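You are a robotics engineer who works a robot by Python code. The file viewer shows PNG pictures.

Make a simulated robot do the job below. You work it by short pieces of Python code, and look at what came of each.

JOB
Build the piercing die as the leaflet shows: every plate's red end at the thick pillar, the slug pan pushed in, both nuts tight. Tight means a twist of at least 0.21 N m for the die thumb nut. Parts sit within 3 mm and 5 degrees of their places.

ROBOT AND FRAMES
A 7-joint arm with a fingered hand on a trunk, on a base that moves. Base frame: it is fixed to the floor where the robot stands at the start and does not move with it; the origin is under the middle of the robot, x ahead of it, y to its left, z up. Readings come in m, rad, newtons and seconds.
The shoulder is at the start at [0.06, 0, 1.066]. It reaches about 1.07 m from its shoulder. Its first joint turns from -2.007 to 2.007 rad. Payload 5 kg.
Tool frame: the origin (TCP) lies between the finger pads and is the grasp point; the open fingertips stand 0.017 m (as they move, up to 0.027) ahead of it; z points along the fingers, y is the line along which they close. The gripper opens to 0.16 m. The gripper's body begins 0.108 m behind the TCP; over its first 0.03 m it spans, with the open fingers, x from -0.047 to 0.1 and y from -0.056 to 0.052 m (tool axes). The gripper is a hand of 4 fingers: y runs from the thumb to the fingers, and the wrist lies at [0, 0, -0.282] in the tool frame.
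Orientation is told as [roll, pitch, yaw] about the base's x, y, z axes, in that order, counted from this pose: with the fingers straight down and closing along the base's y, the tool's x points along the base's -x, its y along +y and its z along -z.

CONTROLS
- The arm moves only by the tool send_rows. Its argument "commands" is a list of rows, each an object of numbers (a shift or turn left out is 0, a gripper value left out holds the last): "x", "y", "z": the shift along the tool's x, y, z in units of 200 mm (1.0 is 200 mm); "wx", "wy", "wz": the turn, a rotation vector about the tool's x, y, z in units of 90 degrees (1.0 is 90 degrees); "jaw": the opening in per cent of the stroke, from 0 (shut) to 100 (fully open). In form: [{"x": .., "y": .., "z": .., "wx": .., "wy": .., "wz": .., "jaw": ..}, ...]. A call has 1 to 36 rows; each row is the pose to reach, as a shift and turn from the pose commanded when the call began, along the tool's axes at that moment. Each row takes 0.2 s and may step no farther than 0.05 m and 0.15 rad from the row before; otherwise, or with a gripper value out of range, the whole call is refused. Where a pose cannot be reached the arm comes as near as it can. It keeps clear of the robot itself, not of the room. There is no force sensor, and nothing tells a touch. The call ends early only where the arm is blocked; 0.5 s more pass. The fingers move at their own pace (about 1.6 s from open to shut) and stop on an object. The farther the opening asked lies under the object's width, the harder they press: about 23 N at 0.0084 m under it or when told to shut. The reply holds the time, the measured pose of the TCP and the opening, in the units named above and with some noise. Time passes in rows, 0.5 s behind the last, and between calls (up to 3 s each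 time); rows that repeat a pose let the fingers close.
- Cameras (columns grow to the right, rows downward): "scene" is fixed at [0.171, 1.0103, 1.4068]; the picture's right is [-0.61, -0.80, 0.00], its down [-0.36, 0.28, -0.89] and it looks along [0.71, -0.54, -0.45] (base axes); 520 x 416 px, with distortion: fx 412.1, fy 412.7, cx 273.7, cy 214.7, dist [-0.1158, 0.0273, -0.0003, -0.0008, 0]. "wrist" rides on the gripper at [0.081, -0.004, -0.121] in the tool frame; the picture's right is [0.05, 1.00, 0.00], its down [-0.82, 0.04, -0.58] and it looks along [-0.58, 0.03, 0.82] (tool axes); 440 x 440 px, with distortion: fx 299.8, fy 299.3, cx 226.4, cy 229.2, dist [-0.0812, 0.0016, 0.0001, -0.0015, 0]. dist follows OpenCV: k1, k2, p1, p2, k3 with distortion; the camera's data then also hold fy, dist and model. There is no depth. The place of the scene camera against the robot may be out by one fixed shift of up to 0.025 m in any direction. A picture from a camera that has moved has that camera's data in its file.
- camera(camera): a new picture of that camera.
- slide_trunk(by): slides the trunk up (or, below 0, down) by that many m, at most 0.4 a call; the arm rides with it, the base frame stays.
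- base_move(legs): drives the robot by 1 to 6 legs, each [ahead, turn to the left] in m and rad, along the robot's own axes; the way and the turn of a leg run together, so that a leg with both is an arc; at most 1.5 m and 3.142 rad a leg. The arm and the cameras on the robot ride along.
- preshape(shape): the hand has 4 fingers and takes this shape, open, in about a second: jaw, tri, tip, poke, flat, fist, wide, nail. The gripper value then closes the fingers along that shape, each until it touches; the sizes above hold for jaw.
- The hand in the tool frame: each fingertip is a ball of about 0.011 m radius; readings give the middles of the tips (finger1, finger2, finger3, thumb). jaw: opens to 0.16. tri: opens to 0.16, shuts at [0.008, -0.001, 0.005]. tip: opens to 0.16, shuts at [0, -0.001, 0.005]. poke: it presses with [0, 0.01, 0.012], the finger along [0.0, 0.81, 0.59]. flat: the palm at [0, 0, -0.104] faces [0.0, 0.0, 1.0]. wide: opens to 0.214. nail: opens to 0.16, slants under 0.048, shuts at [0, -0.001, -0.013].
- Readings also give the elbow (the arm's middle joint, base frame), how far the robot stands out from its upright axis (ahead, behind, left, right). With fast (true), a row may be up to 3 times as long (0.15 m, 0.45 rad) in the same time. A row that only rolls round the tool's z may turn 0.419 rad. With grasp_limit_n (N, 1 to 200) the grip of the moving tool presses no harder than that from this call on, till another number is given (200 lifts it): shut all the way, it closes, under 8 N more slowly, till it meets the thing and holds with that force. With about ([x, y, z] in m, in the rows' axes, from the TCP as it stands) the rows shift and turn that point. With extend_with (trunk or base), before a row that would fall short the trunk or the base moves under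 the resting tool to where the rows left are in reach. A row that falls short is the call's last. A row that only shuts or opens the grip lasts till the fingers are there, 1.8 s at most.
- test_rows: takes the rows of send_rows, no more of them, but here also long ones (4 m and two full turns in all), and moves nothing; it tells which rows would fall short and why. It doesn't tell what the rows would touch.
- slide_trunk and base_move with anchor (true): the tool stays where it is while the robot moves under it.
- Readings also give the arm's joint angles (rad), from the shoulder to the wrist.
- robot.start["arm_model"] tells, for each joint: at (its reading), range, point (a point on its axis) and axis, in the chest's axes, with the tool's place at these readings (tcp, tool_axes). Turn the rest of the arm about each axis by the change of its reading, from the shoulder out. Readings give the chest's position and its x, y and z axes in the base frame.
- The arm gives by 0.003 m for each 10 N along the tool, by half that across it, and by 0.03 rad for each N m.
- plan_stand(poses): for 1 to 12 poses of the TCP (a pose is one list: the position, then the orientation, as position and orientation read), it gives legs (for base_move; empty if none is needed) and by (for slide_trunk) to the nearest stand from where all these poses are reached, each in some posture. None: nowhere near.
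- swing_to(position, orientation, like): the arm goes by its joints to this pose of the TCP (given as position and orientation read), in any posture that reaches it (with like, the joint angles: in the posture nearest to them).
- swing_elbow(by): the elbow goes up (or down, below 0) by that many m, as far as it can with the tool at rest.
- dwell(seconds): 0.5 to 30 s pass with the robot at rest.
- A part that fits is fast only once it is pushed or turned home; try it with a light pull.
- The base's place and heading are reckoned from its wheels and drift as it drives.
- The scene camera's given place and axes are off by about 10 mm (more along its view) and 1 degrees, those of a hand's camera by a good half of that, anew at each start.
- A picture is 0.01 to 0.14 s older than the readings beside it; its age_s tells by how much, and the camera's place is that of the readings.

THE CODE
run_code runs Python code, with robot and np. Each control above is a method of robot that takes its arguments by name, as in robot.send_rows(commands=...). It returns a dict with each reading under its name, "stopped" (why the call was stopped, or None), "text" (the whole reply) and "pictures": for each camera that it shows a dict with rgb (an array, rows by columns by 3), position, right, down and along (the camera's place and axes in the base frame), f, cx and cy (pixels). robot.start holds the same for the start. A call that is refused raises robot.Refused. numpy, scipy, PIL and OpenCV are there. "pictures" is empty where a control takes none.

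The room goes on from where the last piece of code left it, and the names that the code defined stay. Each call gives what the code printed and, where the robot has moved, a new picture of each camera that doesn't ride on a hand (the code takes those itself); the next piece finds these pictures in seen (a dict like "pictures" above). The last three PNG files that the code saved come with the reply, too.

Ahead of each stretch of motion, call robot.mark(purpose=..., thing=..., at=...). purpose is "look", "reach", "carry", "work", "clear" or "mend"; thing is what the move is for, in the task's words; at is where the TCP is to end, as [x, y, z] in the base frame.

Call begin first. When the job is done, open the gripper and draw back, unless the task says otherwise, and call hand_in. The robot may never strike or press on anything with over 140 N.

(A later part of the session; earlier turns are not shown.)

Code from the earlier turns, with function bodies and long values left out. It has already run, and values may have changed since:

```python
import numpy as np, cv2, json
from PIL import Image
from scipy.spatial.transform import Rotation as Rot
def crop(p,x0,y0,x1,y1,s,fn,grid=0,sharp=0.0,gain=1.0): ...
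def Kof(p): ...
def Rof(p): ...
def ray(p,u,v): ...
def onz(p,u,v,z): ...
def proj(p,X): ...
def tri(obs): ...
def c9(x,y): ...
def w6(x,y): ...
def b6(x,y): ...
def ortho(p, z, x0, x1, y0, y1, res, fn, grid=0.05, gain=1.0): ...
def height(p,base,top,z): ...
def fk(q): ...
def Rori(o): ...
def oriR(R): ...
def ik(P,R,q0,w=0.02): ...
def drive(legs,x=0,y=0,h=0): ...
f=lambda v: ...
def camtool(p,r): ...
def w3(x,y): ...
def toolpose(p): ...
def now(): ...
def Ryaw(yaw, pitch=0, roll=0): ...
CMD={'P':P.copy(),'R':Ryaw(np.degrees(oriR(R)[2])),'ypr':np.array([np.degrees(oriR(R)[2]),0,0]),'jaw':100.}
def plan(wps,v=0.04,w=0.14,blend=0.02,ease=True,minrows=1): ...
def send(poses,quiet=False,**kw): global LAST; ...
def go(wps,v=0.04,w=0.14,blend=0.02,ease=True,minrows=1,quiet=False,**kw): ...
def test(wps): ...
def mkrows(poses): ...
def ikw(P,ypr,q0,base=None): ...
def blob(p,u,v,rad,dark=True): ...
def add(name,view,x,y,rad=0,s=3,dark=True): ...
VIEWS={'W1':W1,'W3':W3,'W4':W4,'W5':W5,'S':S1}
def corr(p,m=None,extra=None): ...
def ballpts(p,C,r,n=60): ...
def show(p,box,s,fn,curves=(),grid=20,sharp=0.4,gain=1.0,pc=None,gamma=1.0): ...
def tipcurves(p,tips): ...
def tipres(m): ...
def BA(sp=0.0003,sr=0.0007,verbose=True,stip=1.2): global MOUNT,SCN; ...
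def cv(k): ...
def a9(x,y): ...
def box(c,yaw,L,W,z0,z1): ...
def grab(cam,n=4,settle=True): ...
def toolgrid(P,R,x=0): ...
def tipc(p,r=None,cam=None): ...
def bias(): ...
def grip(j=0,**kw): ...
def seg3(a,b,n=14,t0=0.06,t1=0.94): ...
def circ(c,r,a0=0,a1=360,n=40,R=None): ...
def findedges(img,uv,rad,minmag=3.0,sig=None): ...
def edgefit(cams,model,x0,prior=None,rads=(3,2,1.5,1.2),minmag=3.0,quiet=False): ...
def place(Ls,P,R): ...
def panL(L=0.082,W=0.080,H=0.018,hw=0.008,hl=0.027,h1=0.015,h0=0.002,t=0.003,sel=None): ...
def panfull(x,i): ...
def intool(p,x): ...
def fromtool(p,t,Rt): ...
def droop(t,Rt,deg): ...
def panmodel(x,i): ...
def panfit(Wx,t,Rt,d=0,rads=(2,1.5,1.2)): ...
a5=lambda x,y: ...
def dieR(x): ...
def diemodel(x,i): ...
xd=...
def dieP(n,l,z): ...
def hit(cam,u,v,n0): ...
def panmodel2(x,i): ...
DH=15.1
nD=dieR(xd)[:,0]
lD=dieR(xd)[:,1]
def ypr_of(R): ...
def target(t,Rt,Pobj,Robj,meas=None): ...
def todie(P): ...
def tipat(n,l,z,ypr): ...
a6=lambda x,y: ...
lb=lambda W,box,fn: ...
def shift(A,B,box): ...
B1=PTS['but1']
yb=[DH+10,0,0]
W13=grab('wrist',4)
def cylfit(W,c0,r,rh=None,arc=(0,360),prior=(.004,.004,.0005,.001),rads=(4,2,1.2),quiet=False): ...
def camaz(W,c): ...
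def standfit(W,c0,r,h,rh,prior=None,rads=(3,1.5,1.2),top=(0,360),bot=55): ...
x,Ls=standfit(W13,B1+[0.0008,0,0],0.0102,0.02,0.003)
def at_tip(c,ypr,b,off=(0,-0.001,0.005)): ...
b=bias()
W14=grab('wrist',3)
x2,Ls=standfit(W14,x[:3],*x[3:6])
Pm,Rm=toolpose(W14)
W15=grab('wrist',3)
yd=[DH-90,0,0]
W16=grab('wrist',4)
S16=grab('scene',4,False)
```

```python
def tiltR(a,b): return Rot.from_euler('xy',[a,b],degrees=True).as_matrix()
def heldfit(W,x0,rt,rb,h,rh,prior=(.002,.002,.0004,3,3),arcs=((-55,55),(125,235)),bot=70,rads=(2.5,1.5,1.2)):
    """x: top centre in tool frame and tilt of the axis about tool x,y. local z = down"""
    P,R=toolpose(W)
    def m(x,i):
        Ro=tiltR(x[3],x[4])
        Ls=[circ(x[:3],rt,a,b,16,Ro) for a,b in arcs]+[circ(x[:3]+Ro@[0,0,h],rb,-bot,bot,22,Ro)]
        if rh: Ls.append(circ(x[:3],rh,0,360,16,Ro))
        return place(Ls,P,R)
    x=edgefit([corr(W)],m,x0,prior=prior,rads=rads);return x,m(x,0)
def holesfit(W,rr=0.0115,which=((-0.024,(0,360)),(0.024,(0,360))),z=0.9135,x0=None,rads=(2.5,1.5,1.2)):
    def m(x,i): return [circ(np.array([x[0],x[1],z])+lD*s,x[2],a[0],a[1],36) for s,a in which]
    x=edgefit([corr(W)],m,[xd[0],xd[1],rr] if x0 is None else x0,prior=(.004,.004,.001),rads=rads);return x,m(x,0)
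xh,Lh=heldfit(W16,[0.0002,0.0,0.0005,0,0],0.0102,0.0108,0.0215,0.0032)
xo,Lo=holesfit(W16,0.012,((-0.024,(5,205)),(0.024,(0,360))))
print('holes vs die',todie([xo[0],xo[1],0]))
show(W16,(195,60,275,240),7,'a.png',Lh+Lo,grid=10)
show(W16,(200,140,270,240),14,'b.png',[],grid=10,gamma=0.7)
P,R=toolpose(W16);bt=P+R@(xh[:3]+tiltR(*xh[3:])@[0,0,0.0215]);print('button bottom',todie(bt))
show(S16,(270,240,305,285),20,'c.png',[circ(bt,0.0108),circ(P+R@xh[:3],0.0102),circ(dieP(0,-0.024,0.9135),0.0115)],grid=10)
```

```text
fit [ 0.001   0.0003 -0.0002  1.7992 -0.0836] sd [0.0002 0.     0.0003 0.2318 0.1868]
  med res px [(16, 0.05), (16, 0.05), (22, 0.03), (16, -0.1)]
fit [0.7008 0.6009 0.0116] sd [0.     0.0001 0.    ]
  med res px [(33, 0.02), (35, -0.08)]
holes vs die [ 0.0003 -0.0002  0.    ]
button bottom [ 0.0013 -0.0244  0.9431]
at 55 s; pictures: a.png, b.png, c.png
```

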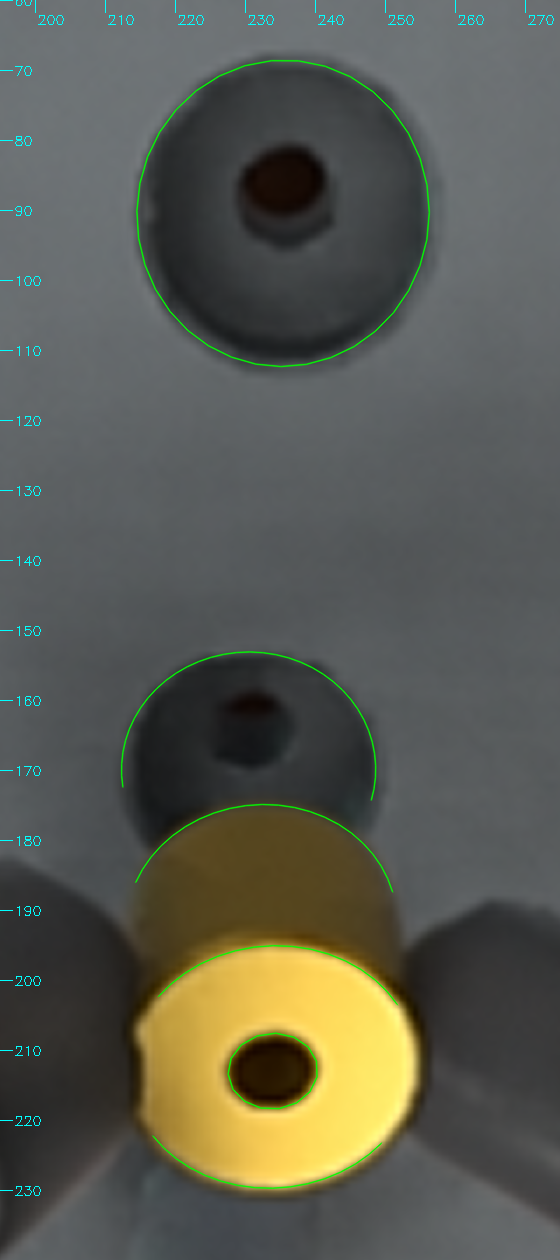

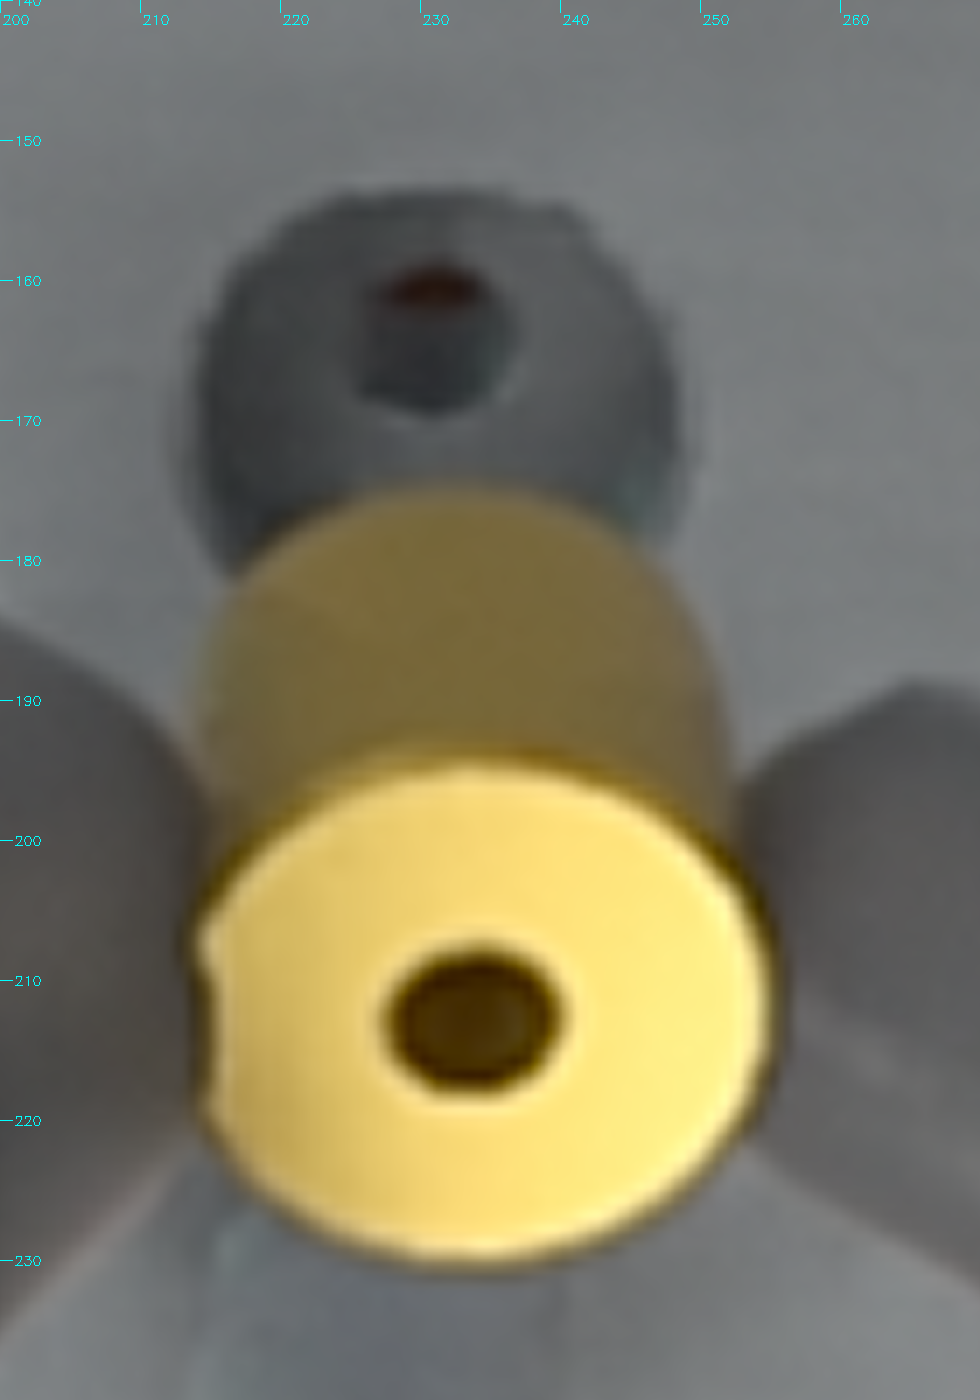

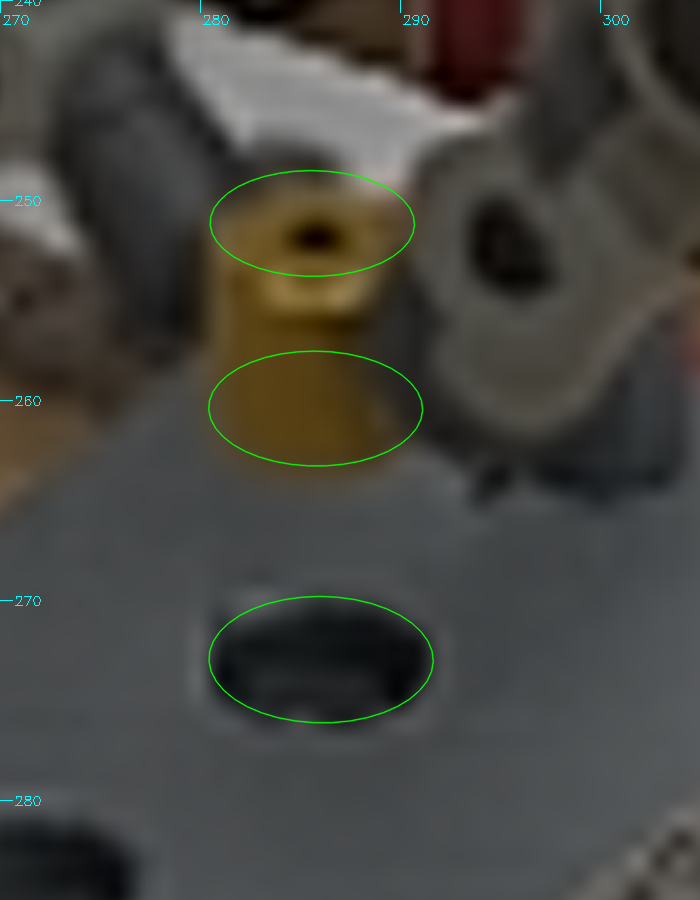

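```python
def axtarget(pt,ax,Pw,yaw=None):
    Pm,Rm=now();R0=Rm if yaw is None else Rot.from_euler('z',yaw-CMD['ypr'][0],degrees=True).as_matrix()@Rm
    a=R0@ax;c=np.cross(a,[0,0,-1.]);Rn=Rot.from_rotvec(c/np.linalg.norm(c)*np.arcsin(np.linalg.norm(c))).as_matrix()@R0
    return np.array(Pw)-Rn@pt-(Pm-CMD['P']),ypr_of(Rn@Rm.T@CMD['R'])
def held_axis(xh,h): 
    ax=tiltR(*xh[3:5])@[0,0,1.];return xh[:3]+ax*h,ax
pt,ax=held_axis(xh,0.0215)
H=np.array([xo[0],xo[1],0])-0.024*lD
P,ypr=axtarget(pt,ax,H+[0,0,0.9135+0.004])
go([(P,ypr,0)],v=0.009)
W17=grab('wrist',4);S17=grab('scene',4,False)
xh,Lh=heldfit(W17,xh,0.0102,0.0108,0.0215,0.0032)
xo,Lo=holesfit(W17,0.012,((-0.024,(55,155)),(0.024,(0,360))))
P,R=toolpose(W17);pt,ax=held_axis(xh,0.0215);H=np.array([xo[0],xo[1],0])-0.024*lD
print('holes vs die',todie([xo[0],xo[1],0]),'bottom - hole (n,l,z)',dieR(xd).T@(P+R@pt-H),R@ax)
show(W17,(195,155,275,240),14,'a.png',Lh+Lo,grid=10,gamma=0.7)
show(S17,(270,250,305,285),20,'c.png',[],grid=10)
```

```text
t 55.8 cmd [0.7051 0.5776 0.9394] [-74.9016   0.1098   1.6298] | err mm [ 1.3 -1.1 -0.1] rot mrad [-2.   6.3  1.4] gap 0.0167
   q [-0.136, 0.504, 0.319, 1.927, -0.468, 0.843, 0.365] tips [[0.0301, 0.0971, 0.0037], [0.0001, 0.0183, 0.0067], [-0.0302, 0.0941, 0.0051], [0.0003, -0.0212, 0.0025]] read-cam [-0.4 -0.5  0.1]
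fit [ 0.0012  0.0002 -0.0005  1.8452 -0.0598] sd [0.0002 0.     0.0003 0.2245 0.1912]
  med res px [(16, 0.04), (16, 0.02), (22, 0.02), (16, -0.08)]
fit [0.7008 0.6013 0.0115] sd [0.     0.0001 0.    ]
  med res px [(35, 0.16), (35, -0.07)]
holes vs die [0.0005 0.0002 0.    ] bottom - hole (n,l,z) [-0.0011 -0.0002  0.9183] [-0.0091 -0.0058 -0.9999]
at 56 s; pictures: scene, a.png, c.png
```

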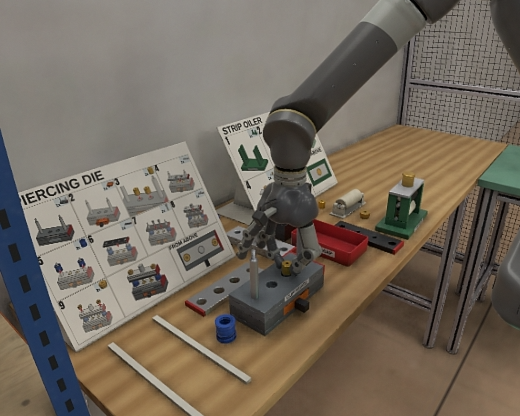

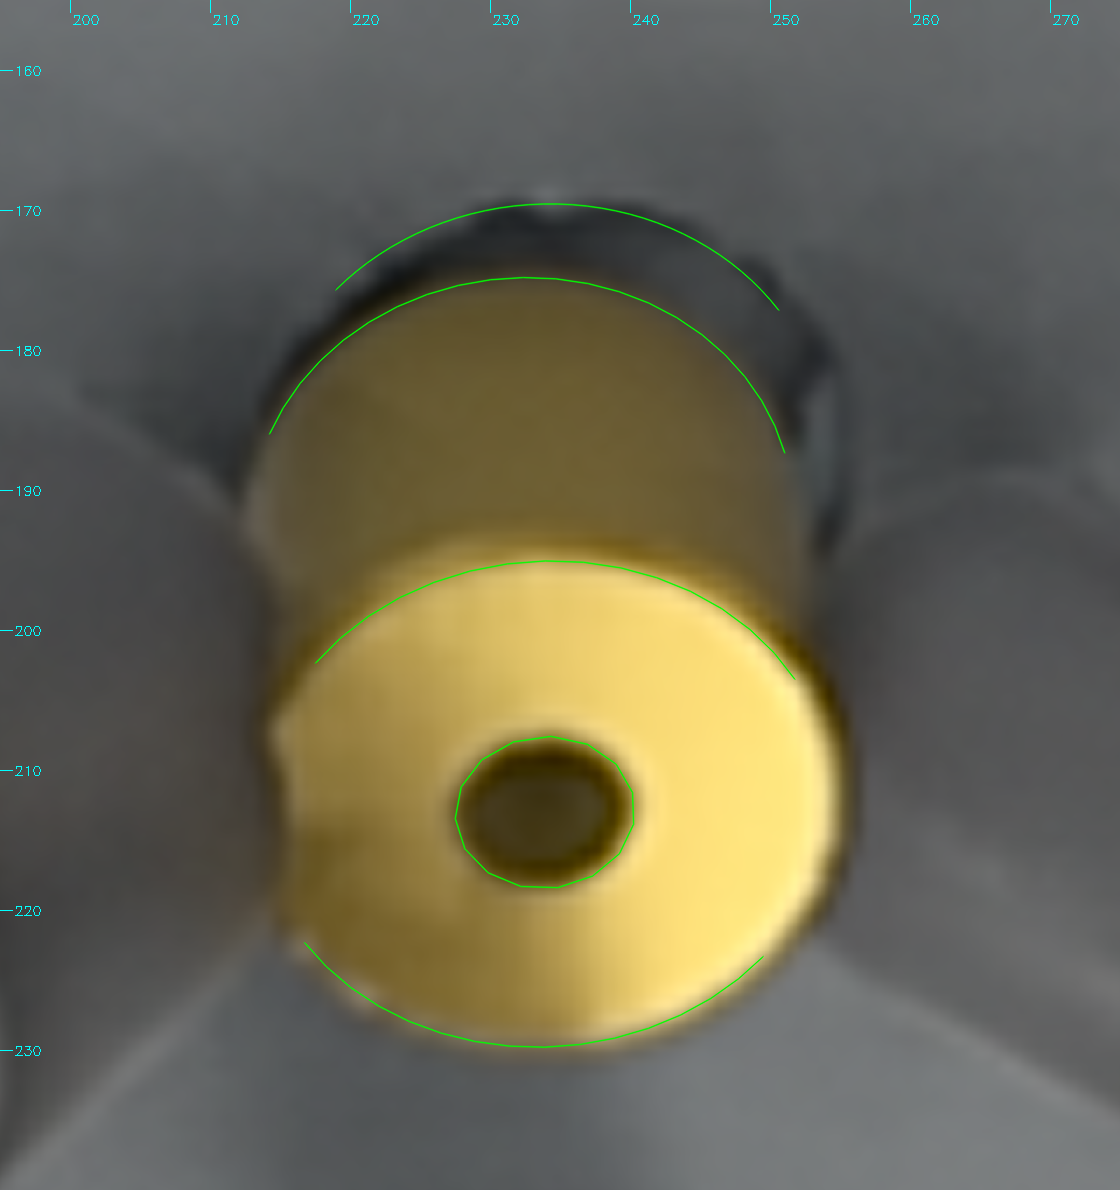

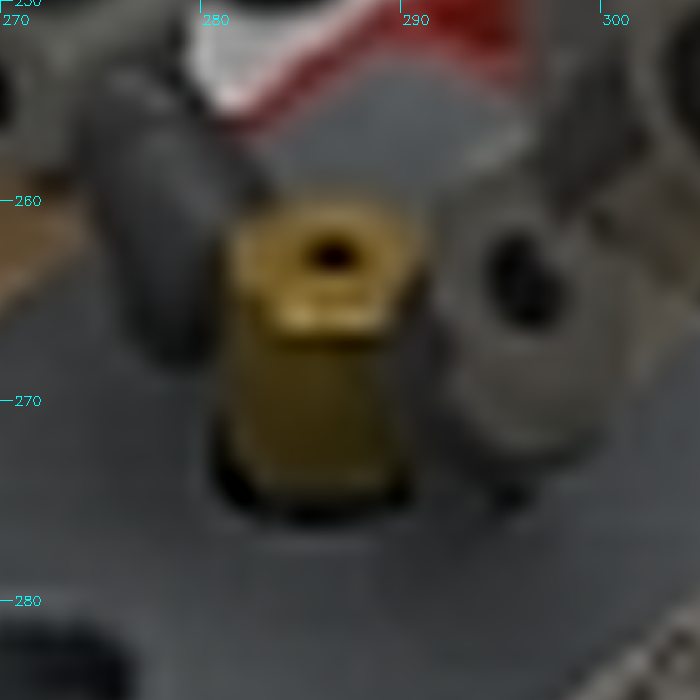

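```python
P0=CMD['P']+0.0012*nD+0.0002*lD;y0=CMD['ypr']+[0,0,0.4]
send([(P0+[0,0,-0.002],y0,0),(P0+[0,0,-0.004],y0,0),(P0+[0,0,-0.0065],y0,0),(P0+[0,0,-0.0088],y0,0)])
W18=grab('wrist',4);S18=grab('scene',4,False)
xh2,Lh=heldfit(W18,xh,0.0102,0.0108,0.0215,0.0032,bot=5)
xo,Lo=holesfit(W18,0.012,((0.024,(0,360)),))
P,R=toolpose(W18);H=np.array([xo[0],xo[1],0])-0.024*lD
print('top - hole (n,l,z)',dieR(xd).T@(P+R@xh2[:3]-H))
show(W18,(195,155,275,240),12,'a.png',[],grid=10,gamma=0.7)
show(S18,(270,250,305,285),20,'c.png',[],grid=10)
```

```text
t 56.8 cmd [0.7062 0.5782 0.9306] [-74.9016   0.1098   2.0298] | err mm [ 0.6 -1.4  5.2] rot mrad [-1.1 -0.9  1.3] gap 0.0172
   q [-0.145, 0.513, 0.311, 1.932, -0.473, 0.817, 0.386] tips [[0.0301, 0.0971, 0.0037], [0.0001, 0.0183, 0.0067], [-0.0302, 0.0941, 0.0051], [0.0003, -0.0212, 0.0025]] read-cam [ 2.5  0.4 -1.2]
fit [ 0.0026  0.0003 -0.003   3.996   1.7904] sd [0.0002 0.0001 0.0003 0.7119 0.1833]
  med res px [(16, -0.02), (16, 0.09), (22, -0.0), (16, -0.04)]
fit [0.7003 0.601  0.0117] sd [0.0001 0.0001 0.    ]
  med res px [(36, -0.04)]
top - hole (n,l,z) [0.0001 0.0015 0.9388]
at 57 s; pictures: scene, a.png, c.png
```

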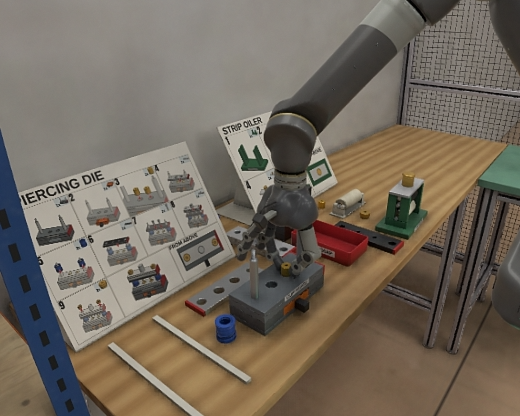

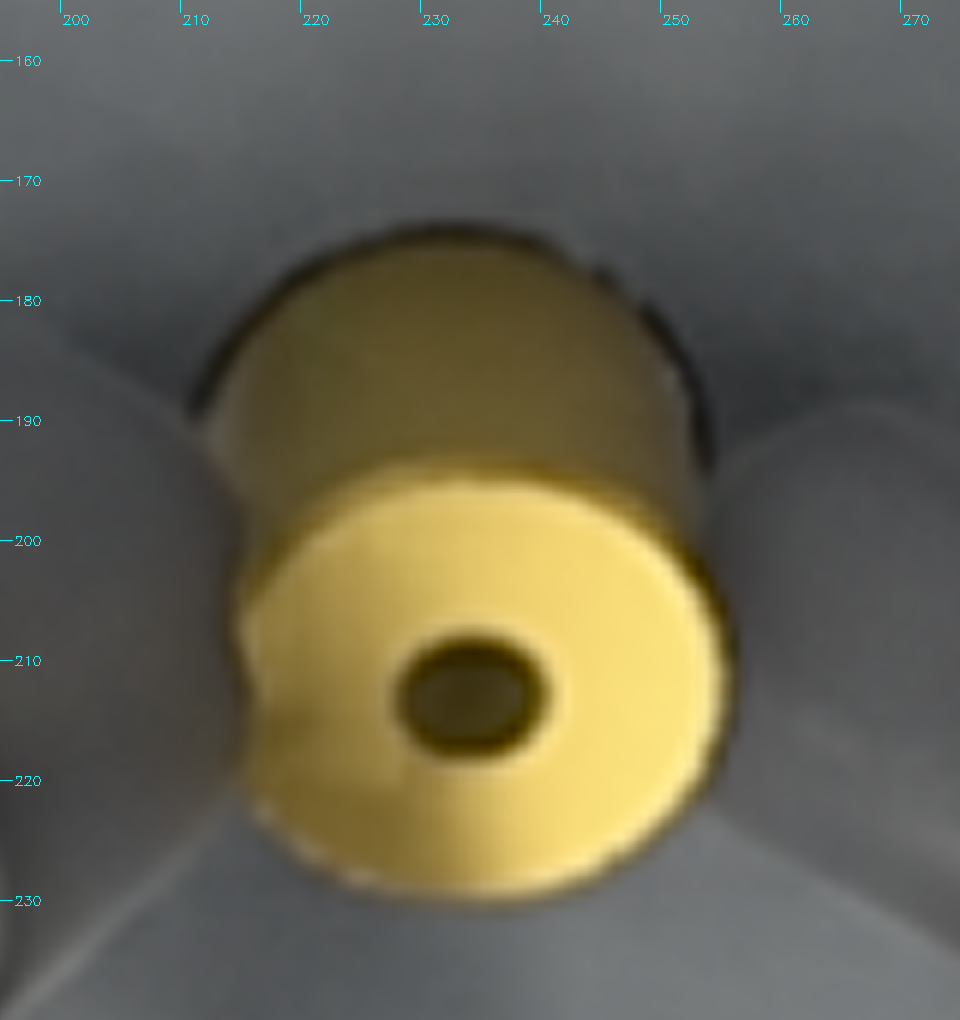

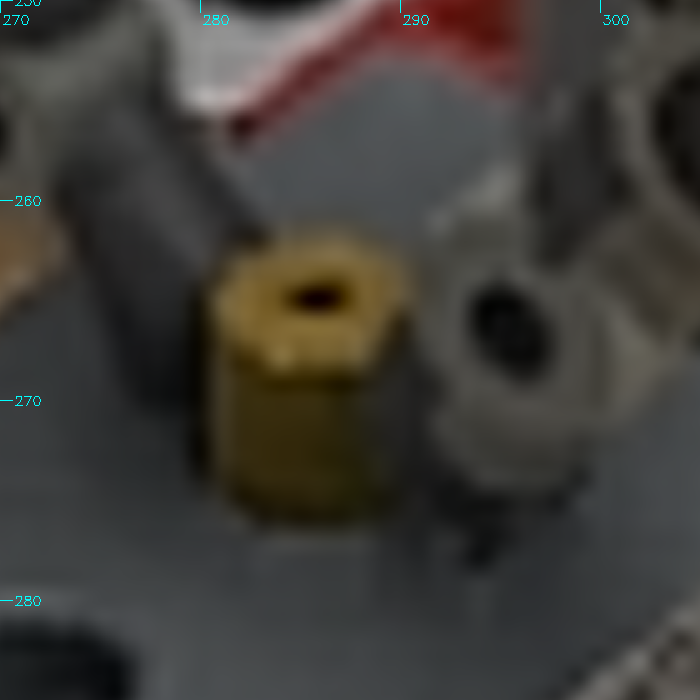

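```python
W18=grab('wrist',10);S18=grab('scene',10,False)
xh2,Lh=heldfit(W18,[0.0005,0.0003,0.0008,1.8,0],0.0102,0.0108,0.0215,0.0032,prior=(.002,.002,.0001,3,3),bot=70,rads=(1.2,1.0))
P,R=toolpose(W18);pt,ax=held_axis(xh2,0.0215)
print('top - hole (n,l,z)',dieR(xd).T@(P+R@xh2[:3]-H),'bottom',dieR(xd).T@(P+R@pt-H),dieR(xd).T@R@ax)
HL=H+0.048*lD
a=show(W18,(205,165,262,215),14,None,[],grid=10,gamma=0.55,sharp=0.2)
b_=show(W18,(205,165,262,215),14,None,Lh+[(circ(H+[0,0,0.9135],0.0122),(255,0,0))],grid=10,gamma=0.55,sharp=0.2)
Image.fromarray(np.hstack([a,b_])).save('a.png')
show(W18,(205,70,270,135),14,'b.png',[(circ(HL+[0,0,0.9135],0.0122),(255,0,0)),(circ(HL+[0,0,0.9125],0.0112),(0,255,0))],grid=10,gamma=0.7,sharp=0.2)
a=show(S18,(274,255,299,282),28,None,[],grid=5,gamma=0.7)
b_=show(S18,(274,255,299,282),28,None,[circ(P+R@xh2[:3],0.0102),circ(P+R@xh2[:3],0.0032),circ(P+R@pt,0.0108),(circ(H+[0,0,0.9135],0.0122),(255,0,0))],grid=5,gamma=0.7)
Image.fromarray(np.hstack([a,b_])).save('c.png')
```

```text
fit [ 0.0003  0.0005  0.0007  2.9066 -0.7379] sd [0.0001 0.     0.0001 0.2958 0.1963]
  med res px [(16, 0.06), (16, 0.13), (20, 0.06), (16, -0.04)]
top - hole (n,l,z) [ 0.0005 -0.0008  0.9351] bottom [ 0.0002 -0.0011  0.9136] [-0.0147 -0.0161 -0.9998]
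at 57 s; pictures: a.png, b.png, c.png
```

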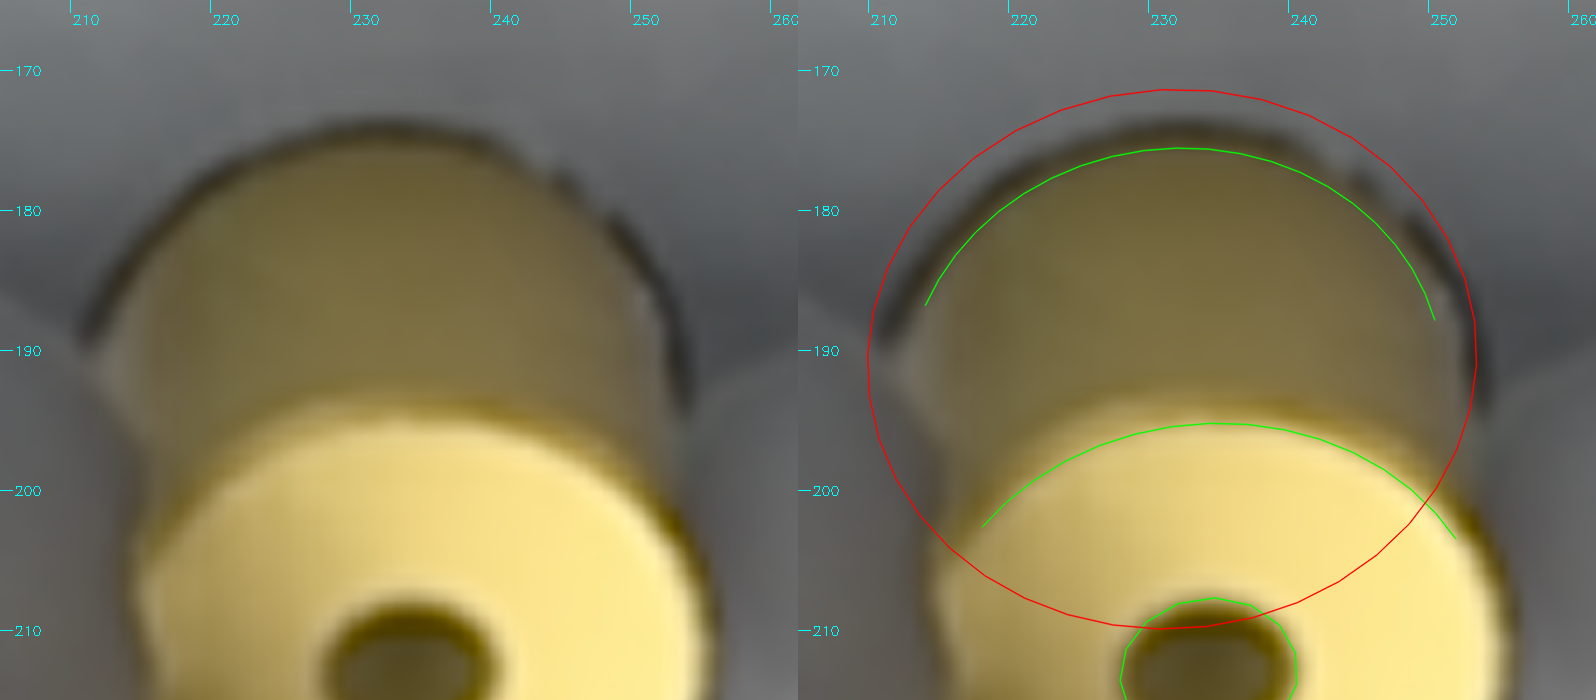

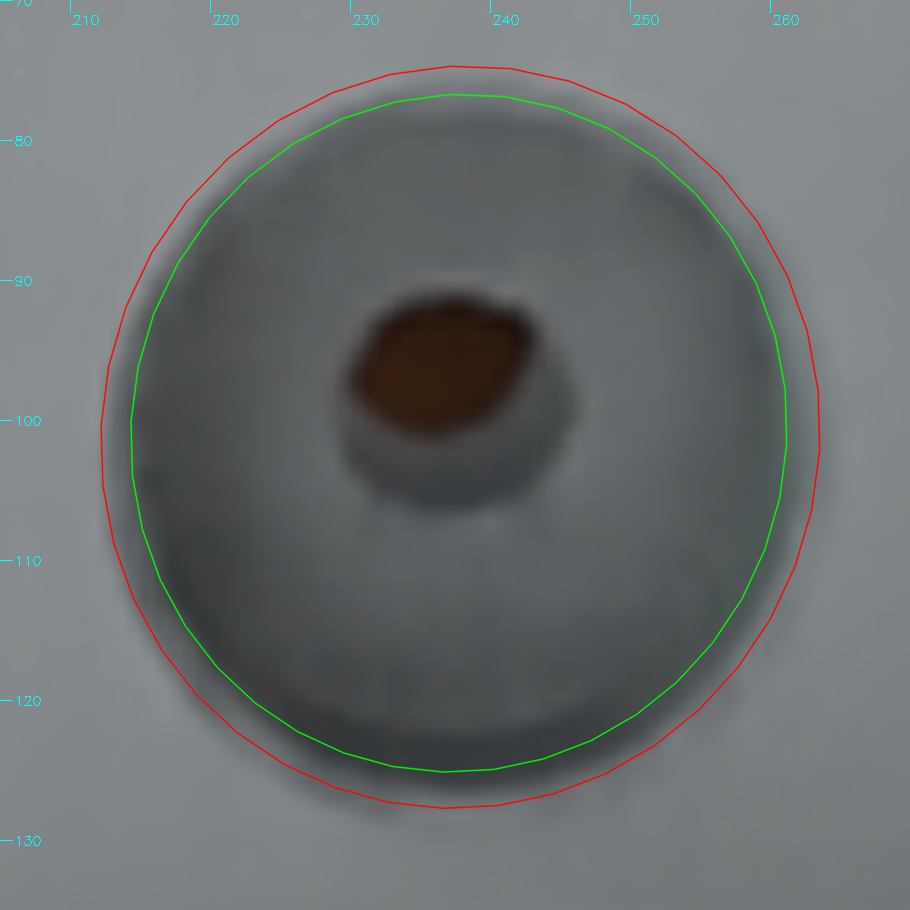

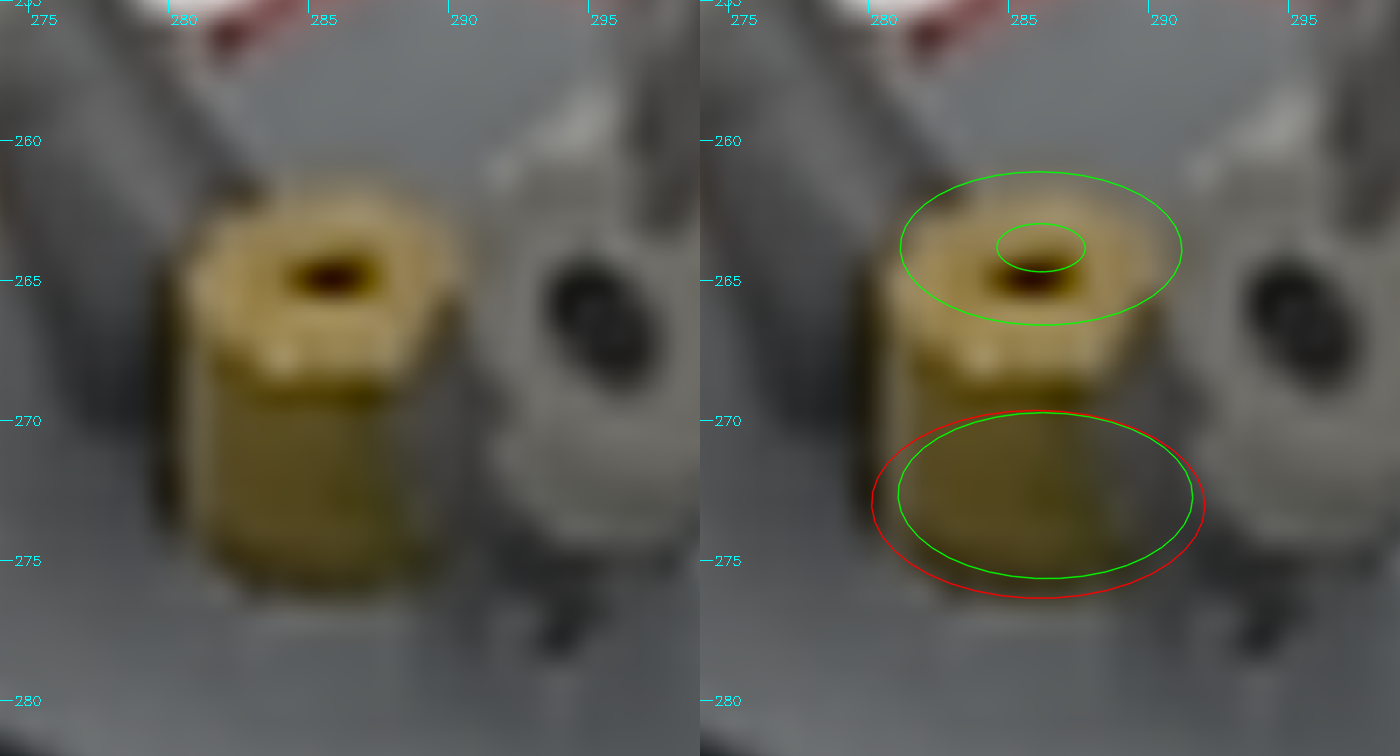

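```python
robot.mark(purpose='work',thing='die button',at=list(CMD['P']))
P1=CMD['P'].copy();y0=CMD['ypr']+[0,0,0.5]
send([(P1+[0,0,0.003]+0.0006*lD,y0,0),(P1+[0,0,0.0035]+0.0013*lD,y0,0),(P1+[0,0,0.003]+0.0018*lD,y0,0),(P1+[0,0,0.001]+0.0016*lD,y0,0)])
W19=grab('wrist',6);S19=grab('scene',6,False)
a=show(W19,(205,165,262,235),12,None,[],grid=10,gamma=0.55,sharp=0.2);b_=show(S19,(274,255,299,283),30,None,[],grid=5,gamma=0.7)
Image.fromarray(np.hstack([a,b_])).save('a.png')
```

```text
t 57.7 cmd [0.7058 0.5797 0.9316] [-74.9016   0.1098   2.5298] | err mm [ 1.  -0.4  2.4] rot mrad [-4.9 -0.6  0.4] gap 0.0172
   q [-0.154, 0.51, 0.307, 1.937, -0.478, 0.808, 0.4] tips [[0.0301, 0.0971, 0.0037], [0.0001, 0.0183, 0.0067], [-0.0302, 0.0941, 0.0051], [-0.0002, -0.0203, 0.0037]] read-cam [ 0.8 -1.2 -0. ]
at 58 s; pictures: scene, a.png
```

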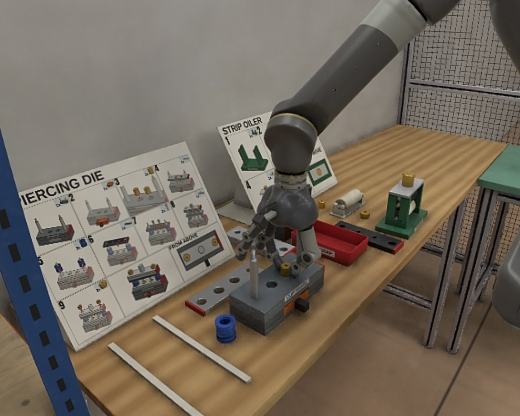

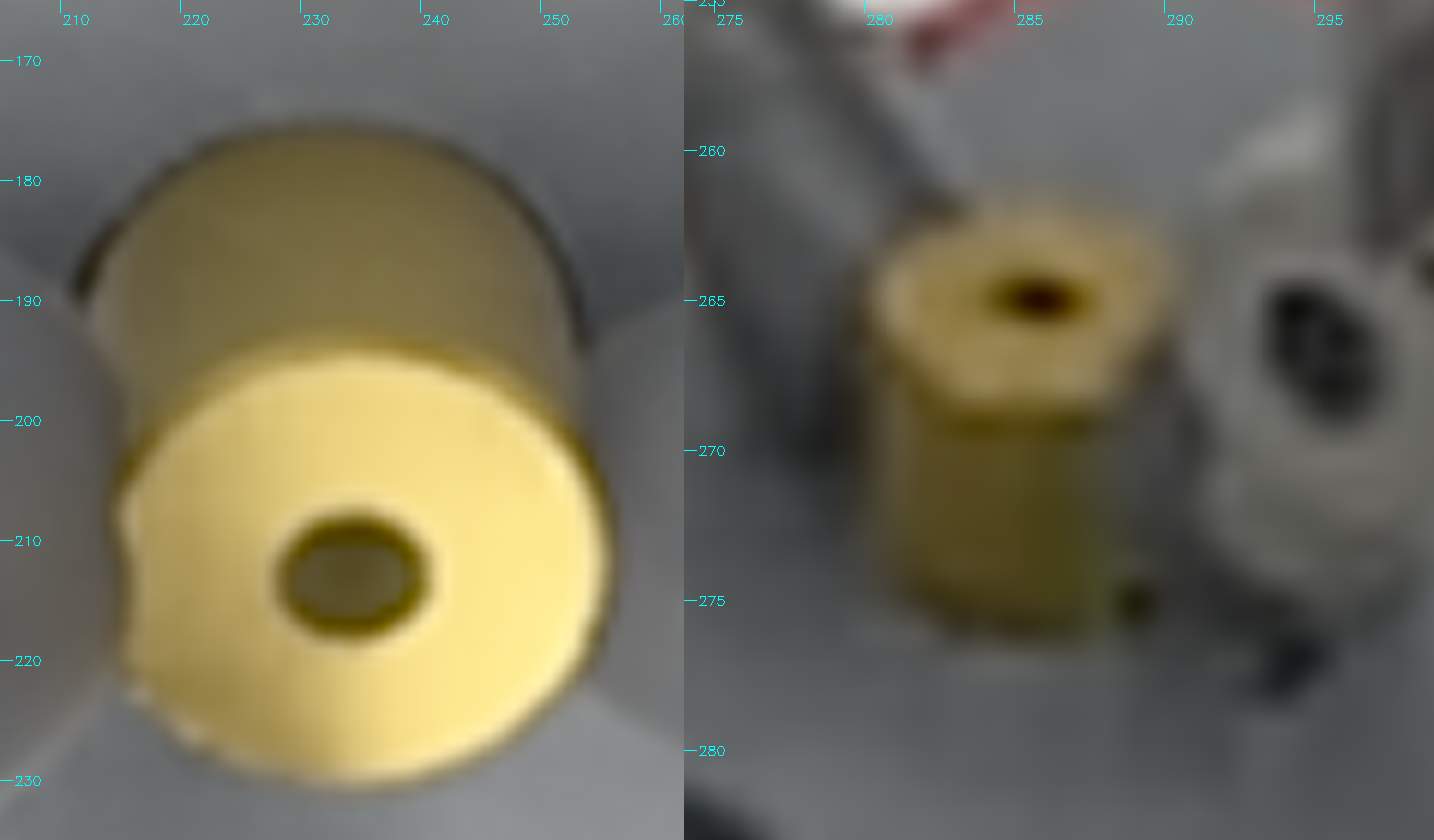

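```python
for Wx in (W16,W17,W18,W19):
    xo_,_=holesfit(Wx,0.012,((0.024,(0,360)),));P,R=toolpose(Wx);print('  tcp',todie(P),'hole',todie([xo_[0],xo_[1],0]),ypr_of(R))
for a,b_ in((S17,S18),(S18,S19)):
    print('palm',shift(a,b_,(280,185,315,215)),'thumb knuckle',shift(a,b_,(298,235,322,262)),'finger',shift(a,b_,(236,228,250,255)))
for Wx in (W17,W18,W19):
    P,R=toolpose(Wx);print(proj(cv('S'),[P+R@[0,-0.03,-0.13],P+R@[0,-0.066,-0.048],P+R@[0,-0.028,0.02]]).ravel())
a=show(S17,(268,248,308,288),14,None,[],grid=5,gamma=0.7);b_=show(S18,(268,248,308,288),14,None,[],grid=5,gamma=0.7);c=show(S19,(268,248,308,288),14,None,[],grid=5,gamma=0.7)
Image.fromarray(np.hstack([a,b_,c])).save('a.png')
show(W19,(150,150,320,260),8,'b.png',gamma=0.6)
```

```text
fit [0.7007 0.6009 0.0116] sd [0.0001 0.0001 0.    ]
  med res px [(34, 0.01)]
  tcp [ 0.0016 -0.0254  0.9644] hole [ 0.0003 -0.0001  0.    ] [-74.9078  -0.1933   0.1694]
fit [0.7008 0.6011 0.0116] sd [0.     0.0001 0.    ]
  med res px [(35, -0.01)]
  tcp [-0.0006 -0.0252  0.9393] hole [0.0004 0.0001 0.    ] [-74.8229   0.1259   1.2528]
fit [0.7003 0.601  0.0117] sd [0.0001 0.0001 0.    ]
  med res px [(36, -0.06)]
  tcp [-0.0002 -0.025   0.9358] hole [-0.0001  0.0001  0.    ] [-74.8272   0.1831   2.0639]
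fit [0.7002 0.6025 0.0116] sd [0.     0.0001 0.    ]
  med res px [(34, 0.04)]
  tcp [ 0.0005 -0.0225  0.9339] hole [0.0002 0.0016 0.    ] [-74.8763   0.3917   2.4913]
palm (array([-0.05,  2.55]), 0.959) thumb knuckle (array([-0.46,  2.39]), 0.963) finger (array([-0.03,  0.67]), 0.928)
palm (array([0.13, 0.33]), 0.993) thumb knuckle (array([-0.13,  0.4 ]), 0.994) finger (array([-0.16, -0.  ]), 0.994)
[301.3664 208.4123 315.2936 252.9839 297.5891 275.3361]
[301.8646 210.6246 315.2524 255.0899 297.2308 276.844 ]
[301.0209 212.2523 314.251  256.6923 296.1606 278.0832]
at 58 s; pictures: a.png, b.png
```

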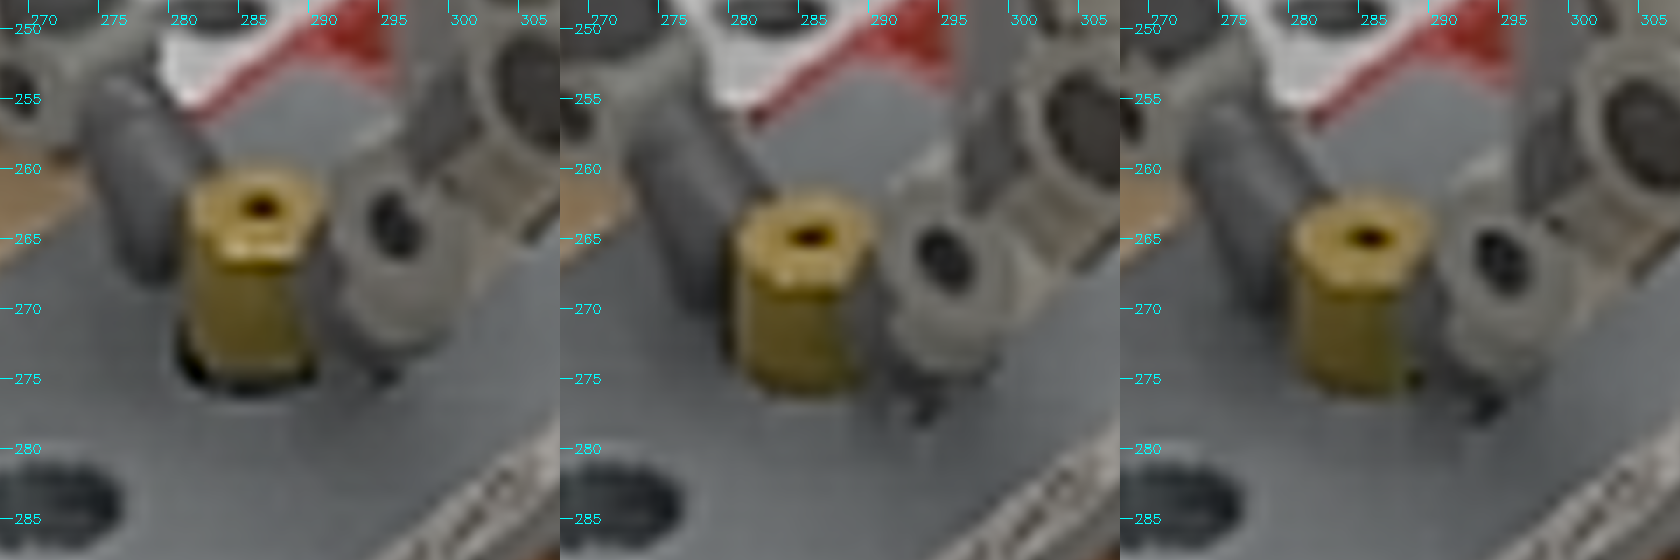

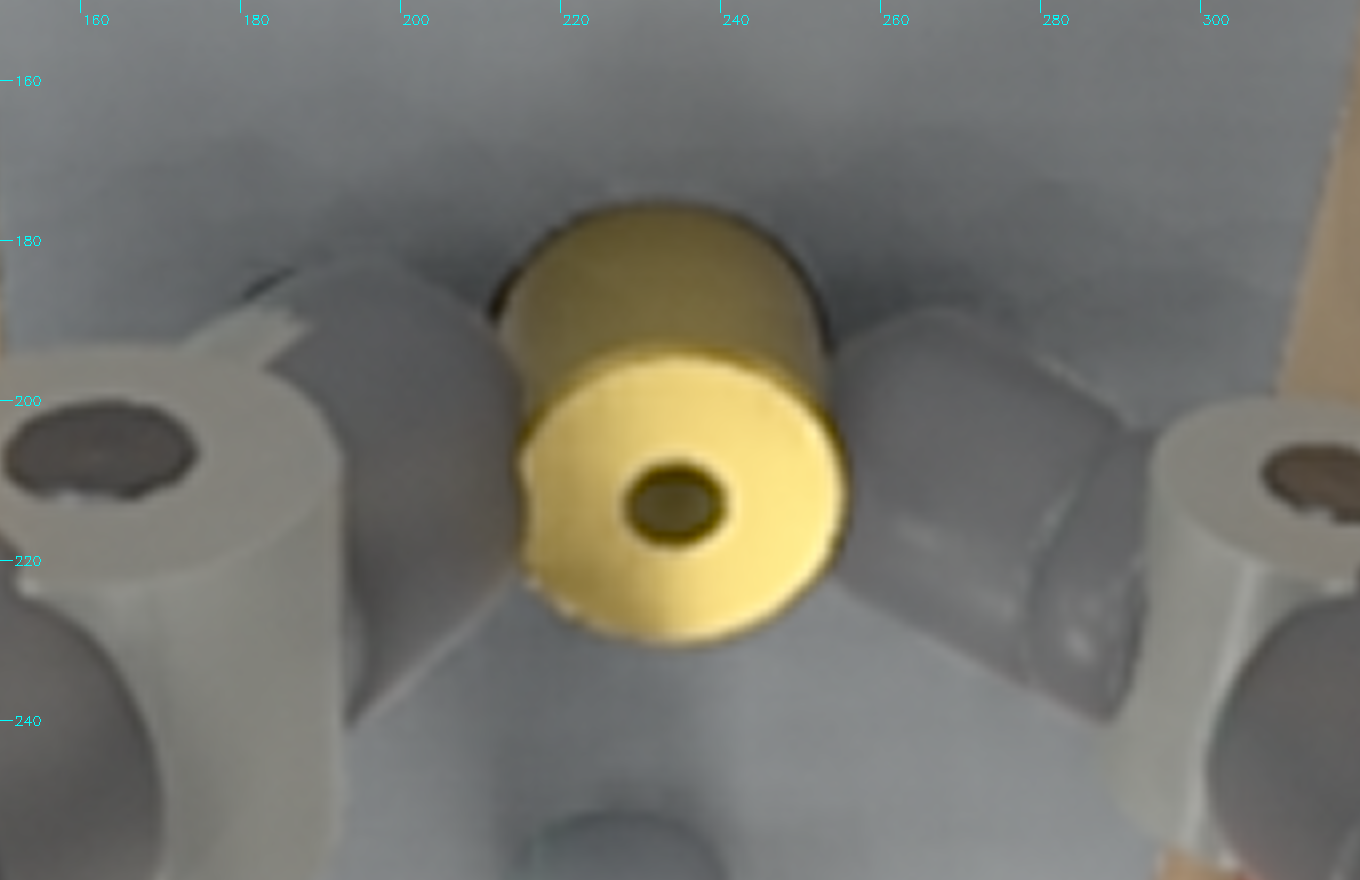

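```python
robot.mark(purpose='clear',thing='die button',at=list(CMD['P']+[0,0,0.004]))
P2=CMD['P']-0.0008*lD
send([(P2+[0,0,0.0015],CMD['ypr'].copy(),20),(P2+[0,0,0.002],CMD['ypr'].copy(),20),(P2+[0,0,0.003],CMD['ypr'].copy(),20),(P2+[0,0,0.004],CMD['ypr'].copy(),20)])
W20=grab('wrist',6);S20=grab('scene',6,False)
a=show(W20,(190,150,280,240),9,None,[],grid=10,gamma=0.6,sharp=0.2);b_=show(S20,(270,255,300,285),27,None,[],grid=5,gamma=0.7)
Image.fromarray(np.hstack([a,b_])).save('a.png')
```

```text
t 59.0 cmd [0.706  0.5789 0.9356] [-74.9016   0.1098   2.5298] | err mm [ 1.5 -2.1 -0.3] rot mrad [-3.  -1.7 -0.1] gap 0.0336
   q [-0.15, 0.503, 0.307, 1.941, -0.475, 0.806, 0.396] tips [[0.03, 0.1208, -0.013], [0.0005, 0.0253, 0.0062], [-0.0301, 0.1215, -0.0117], [0.0, -0.0308, 0.0042]] read-cam [ 1.  -0.1  0.8]
at 59 s; pictures: scene, a.png
```

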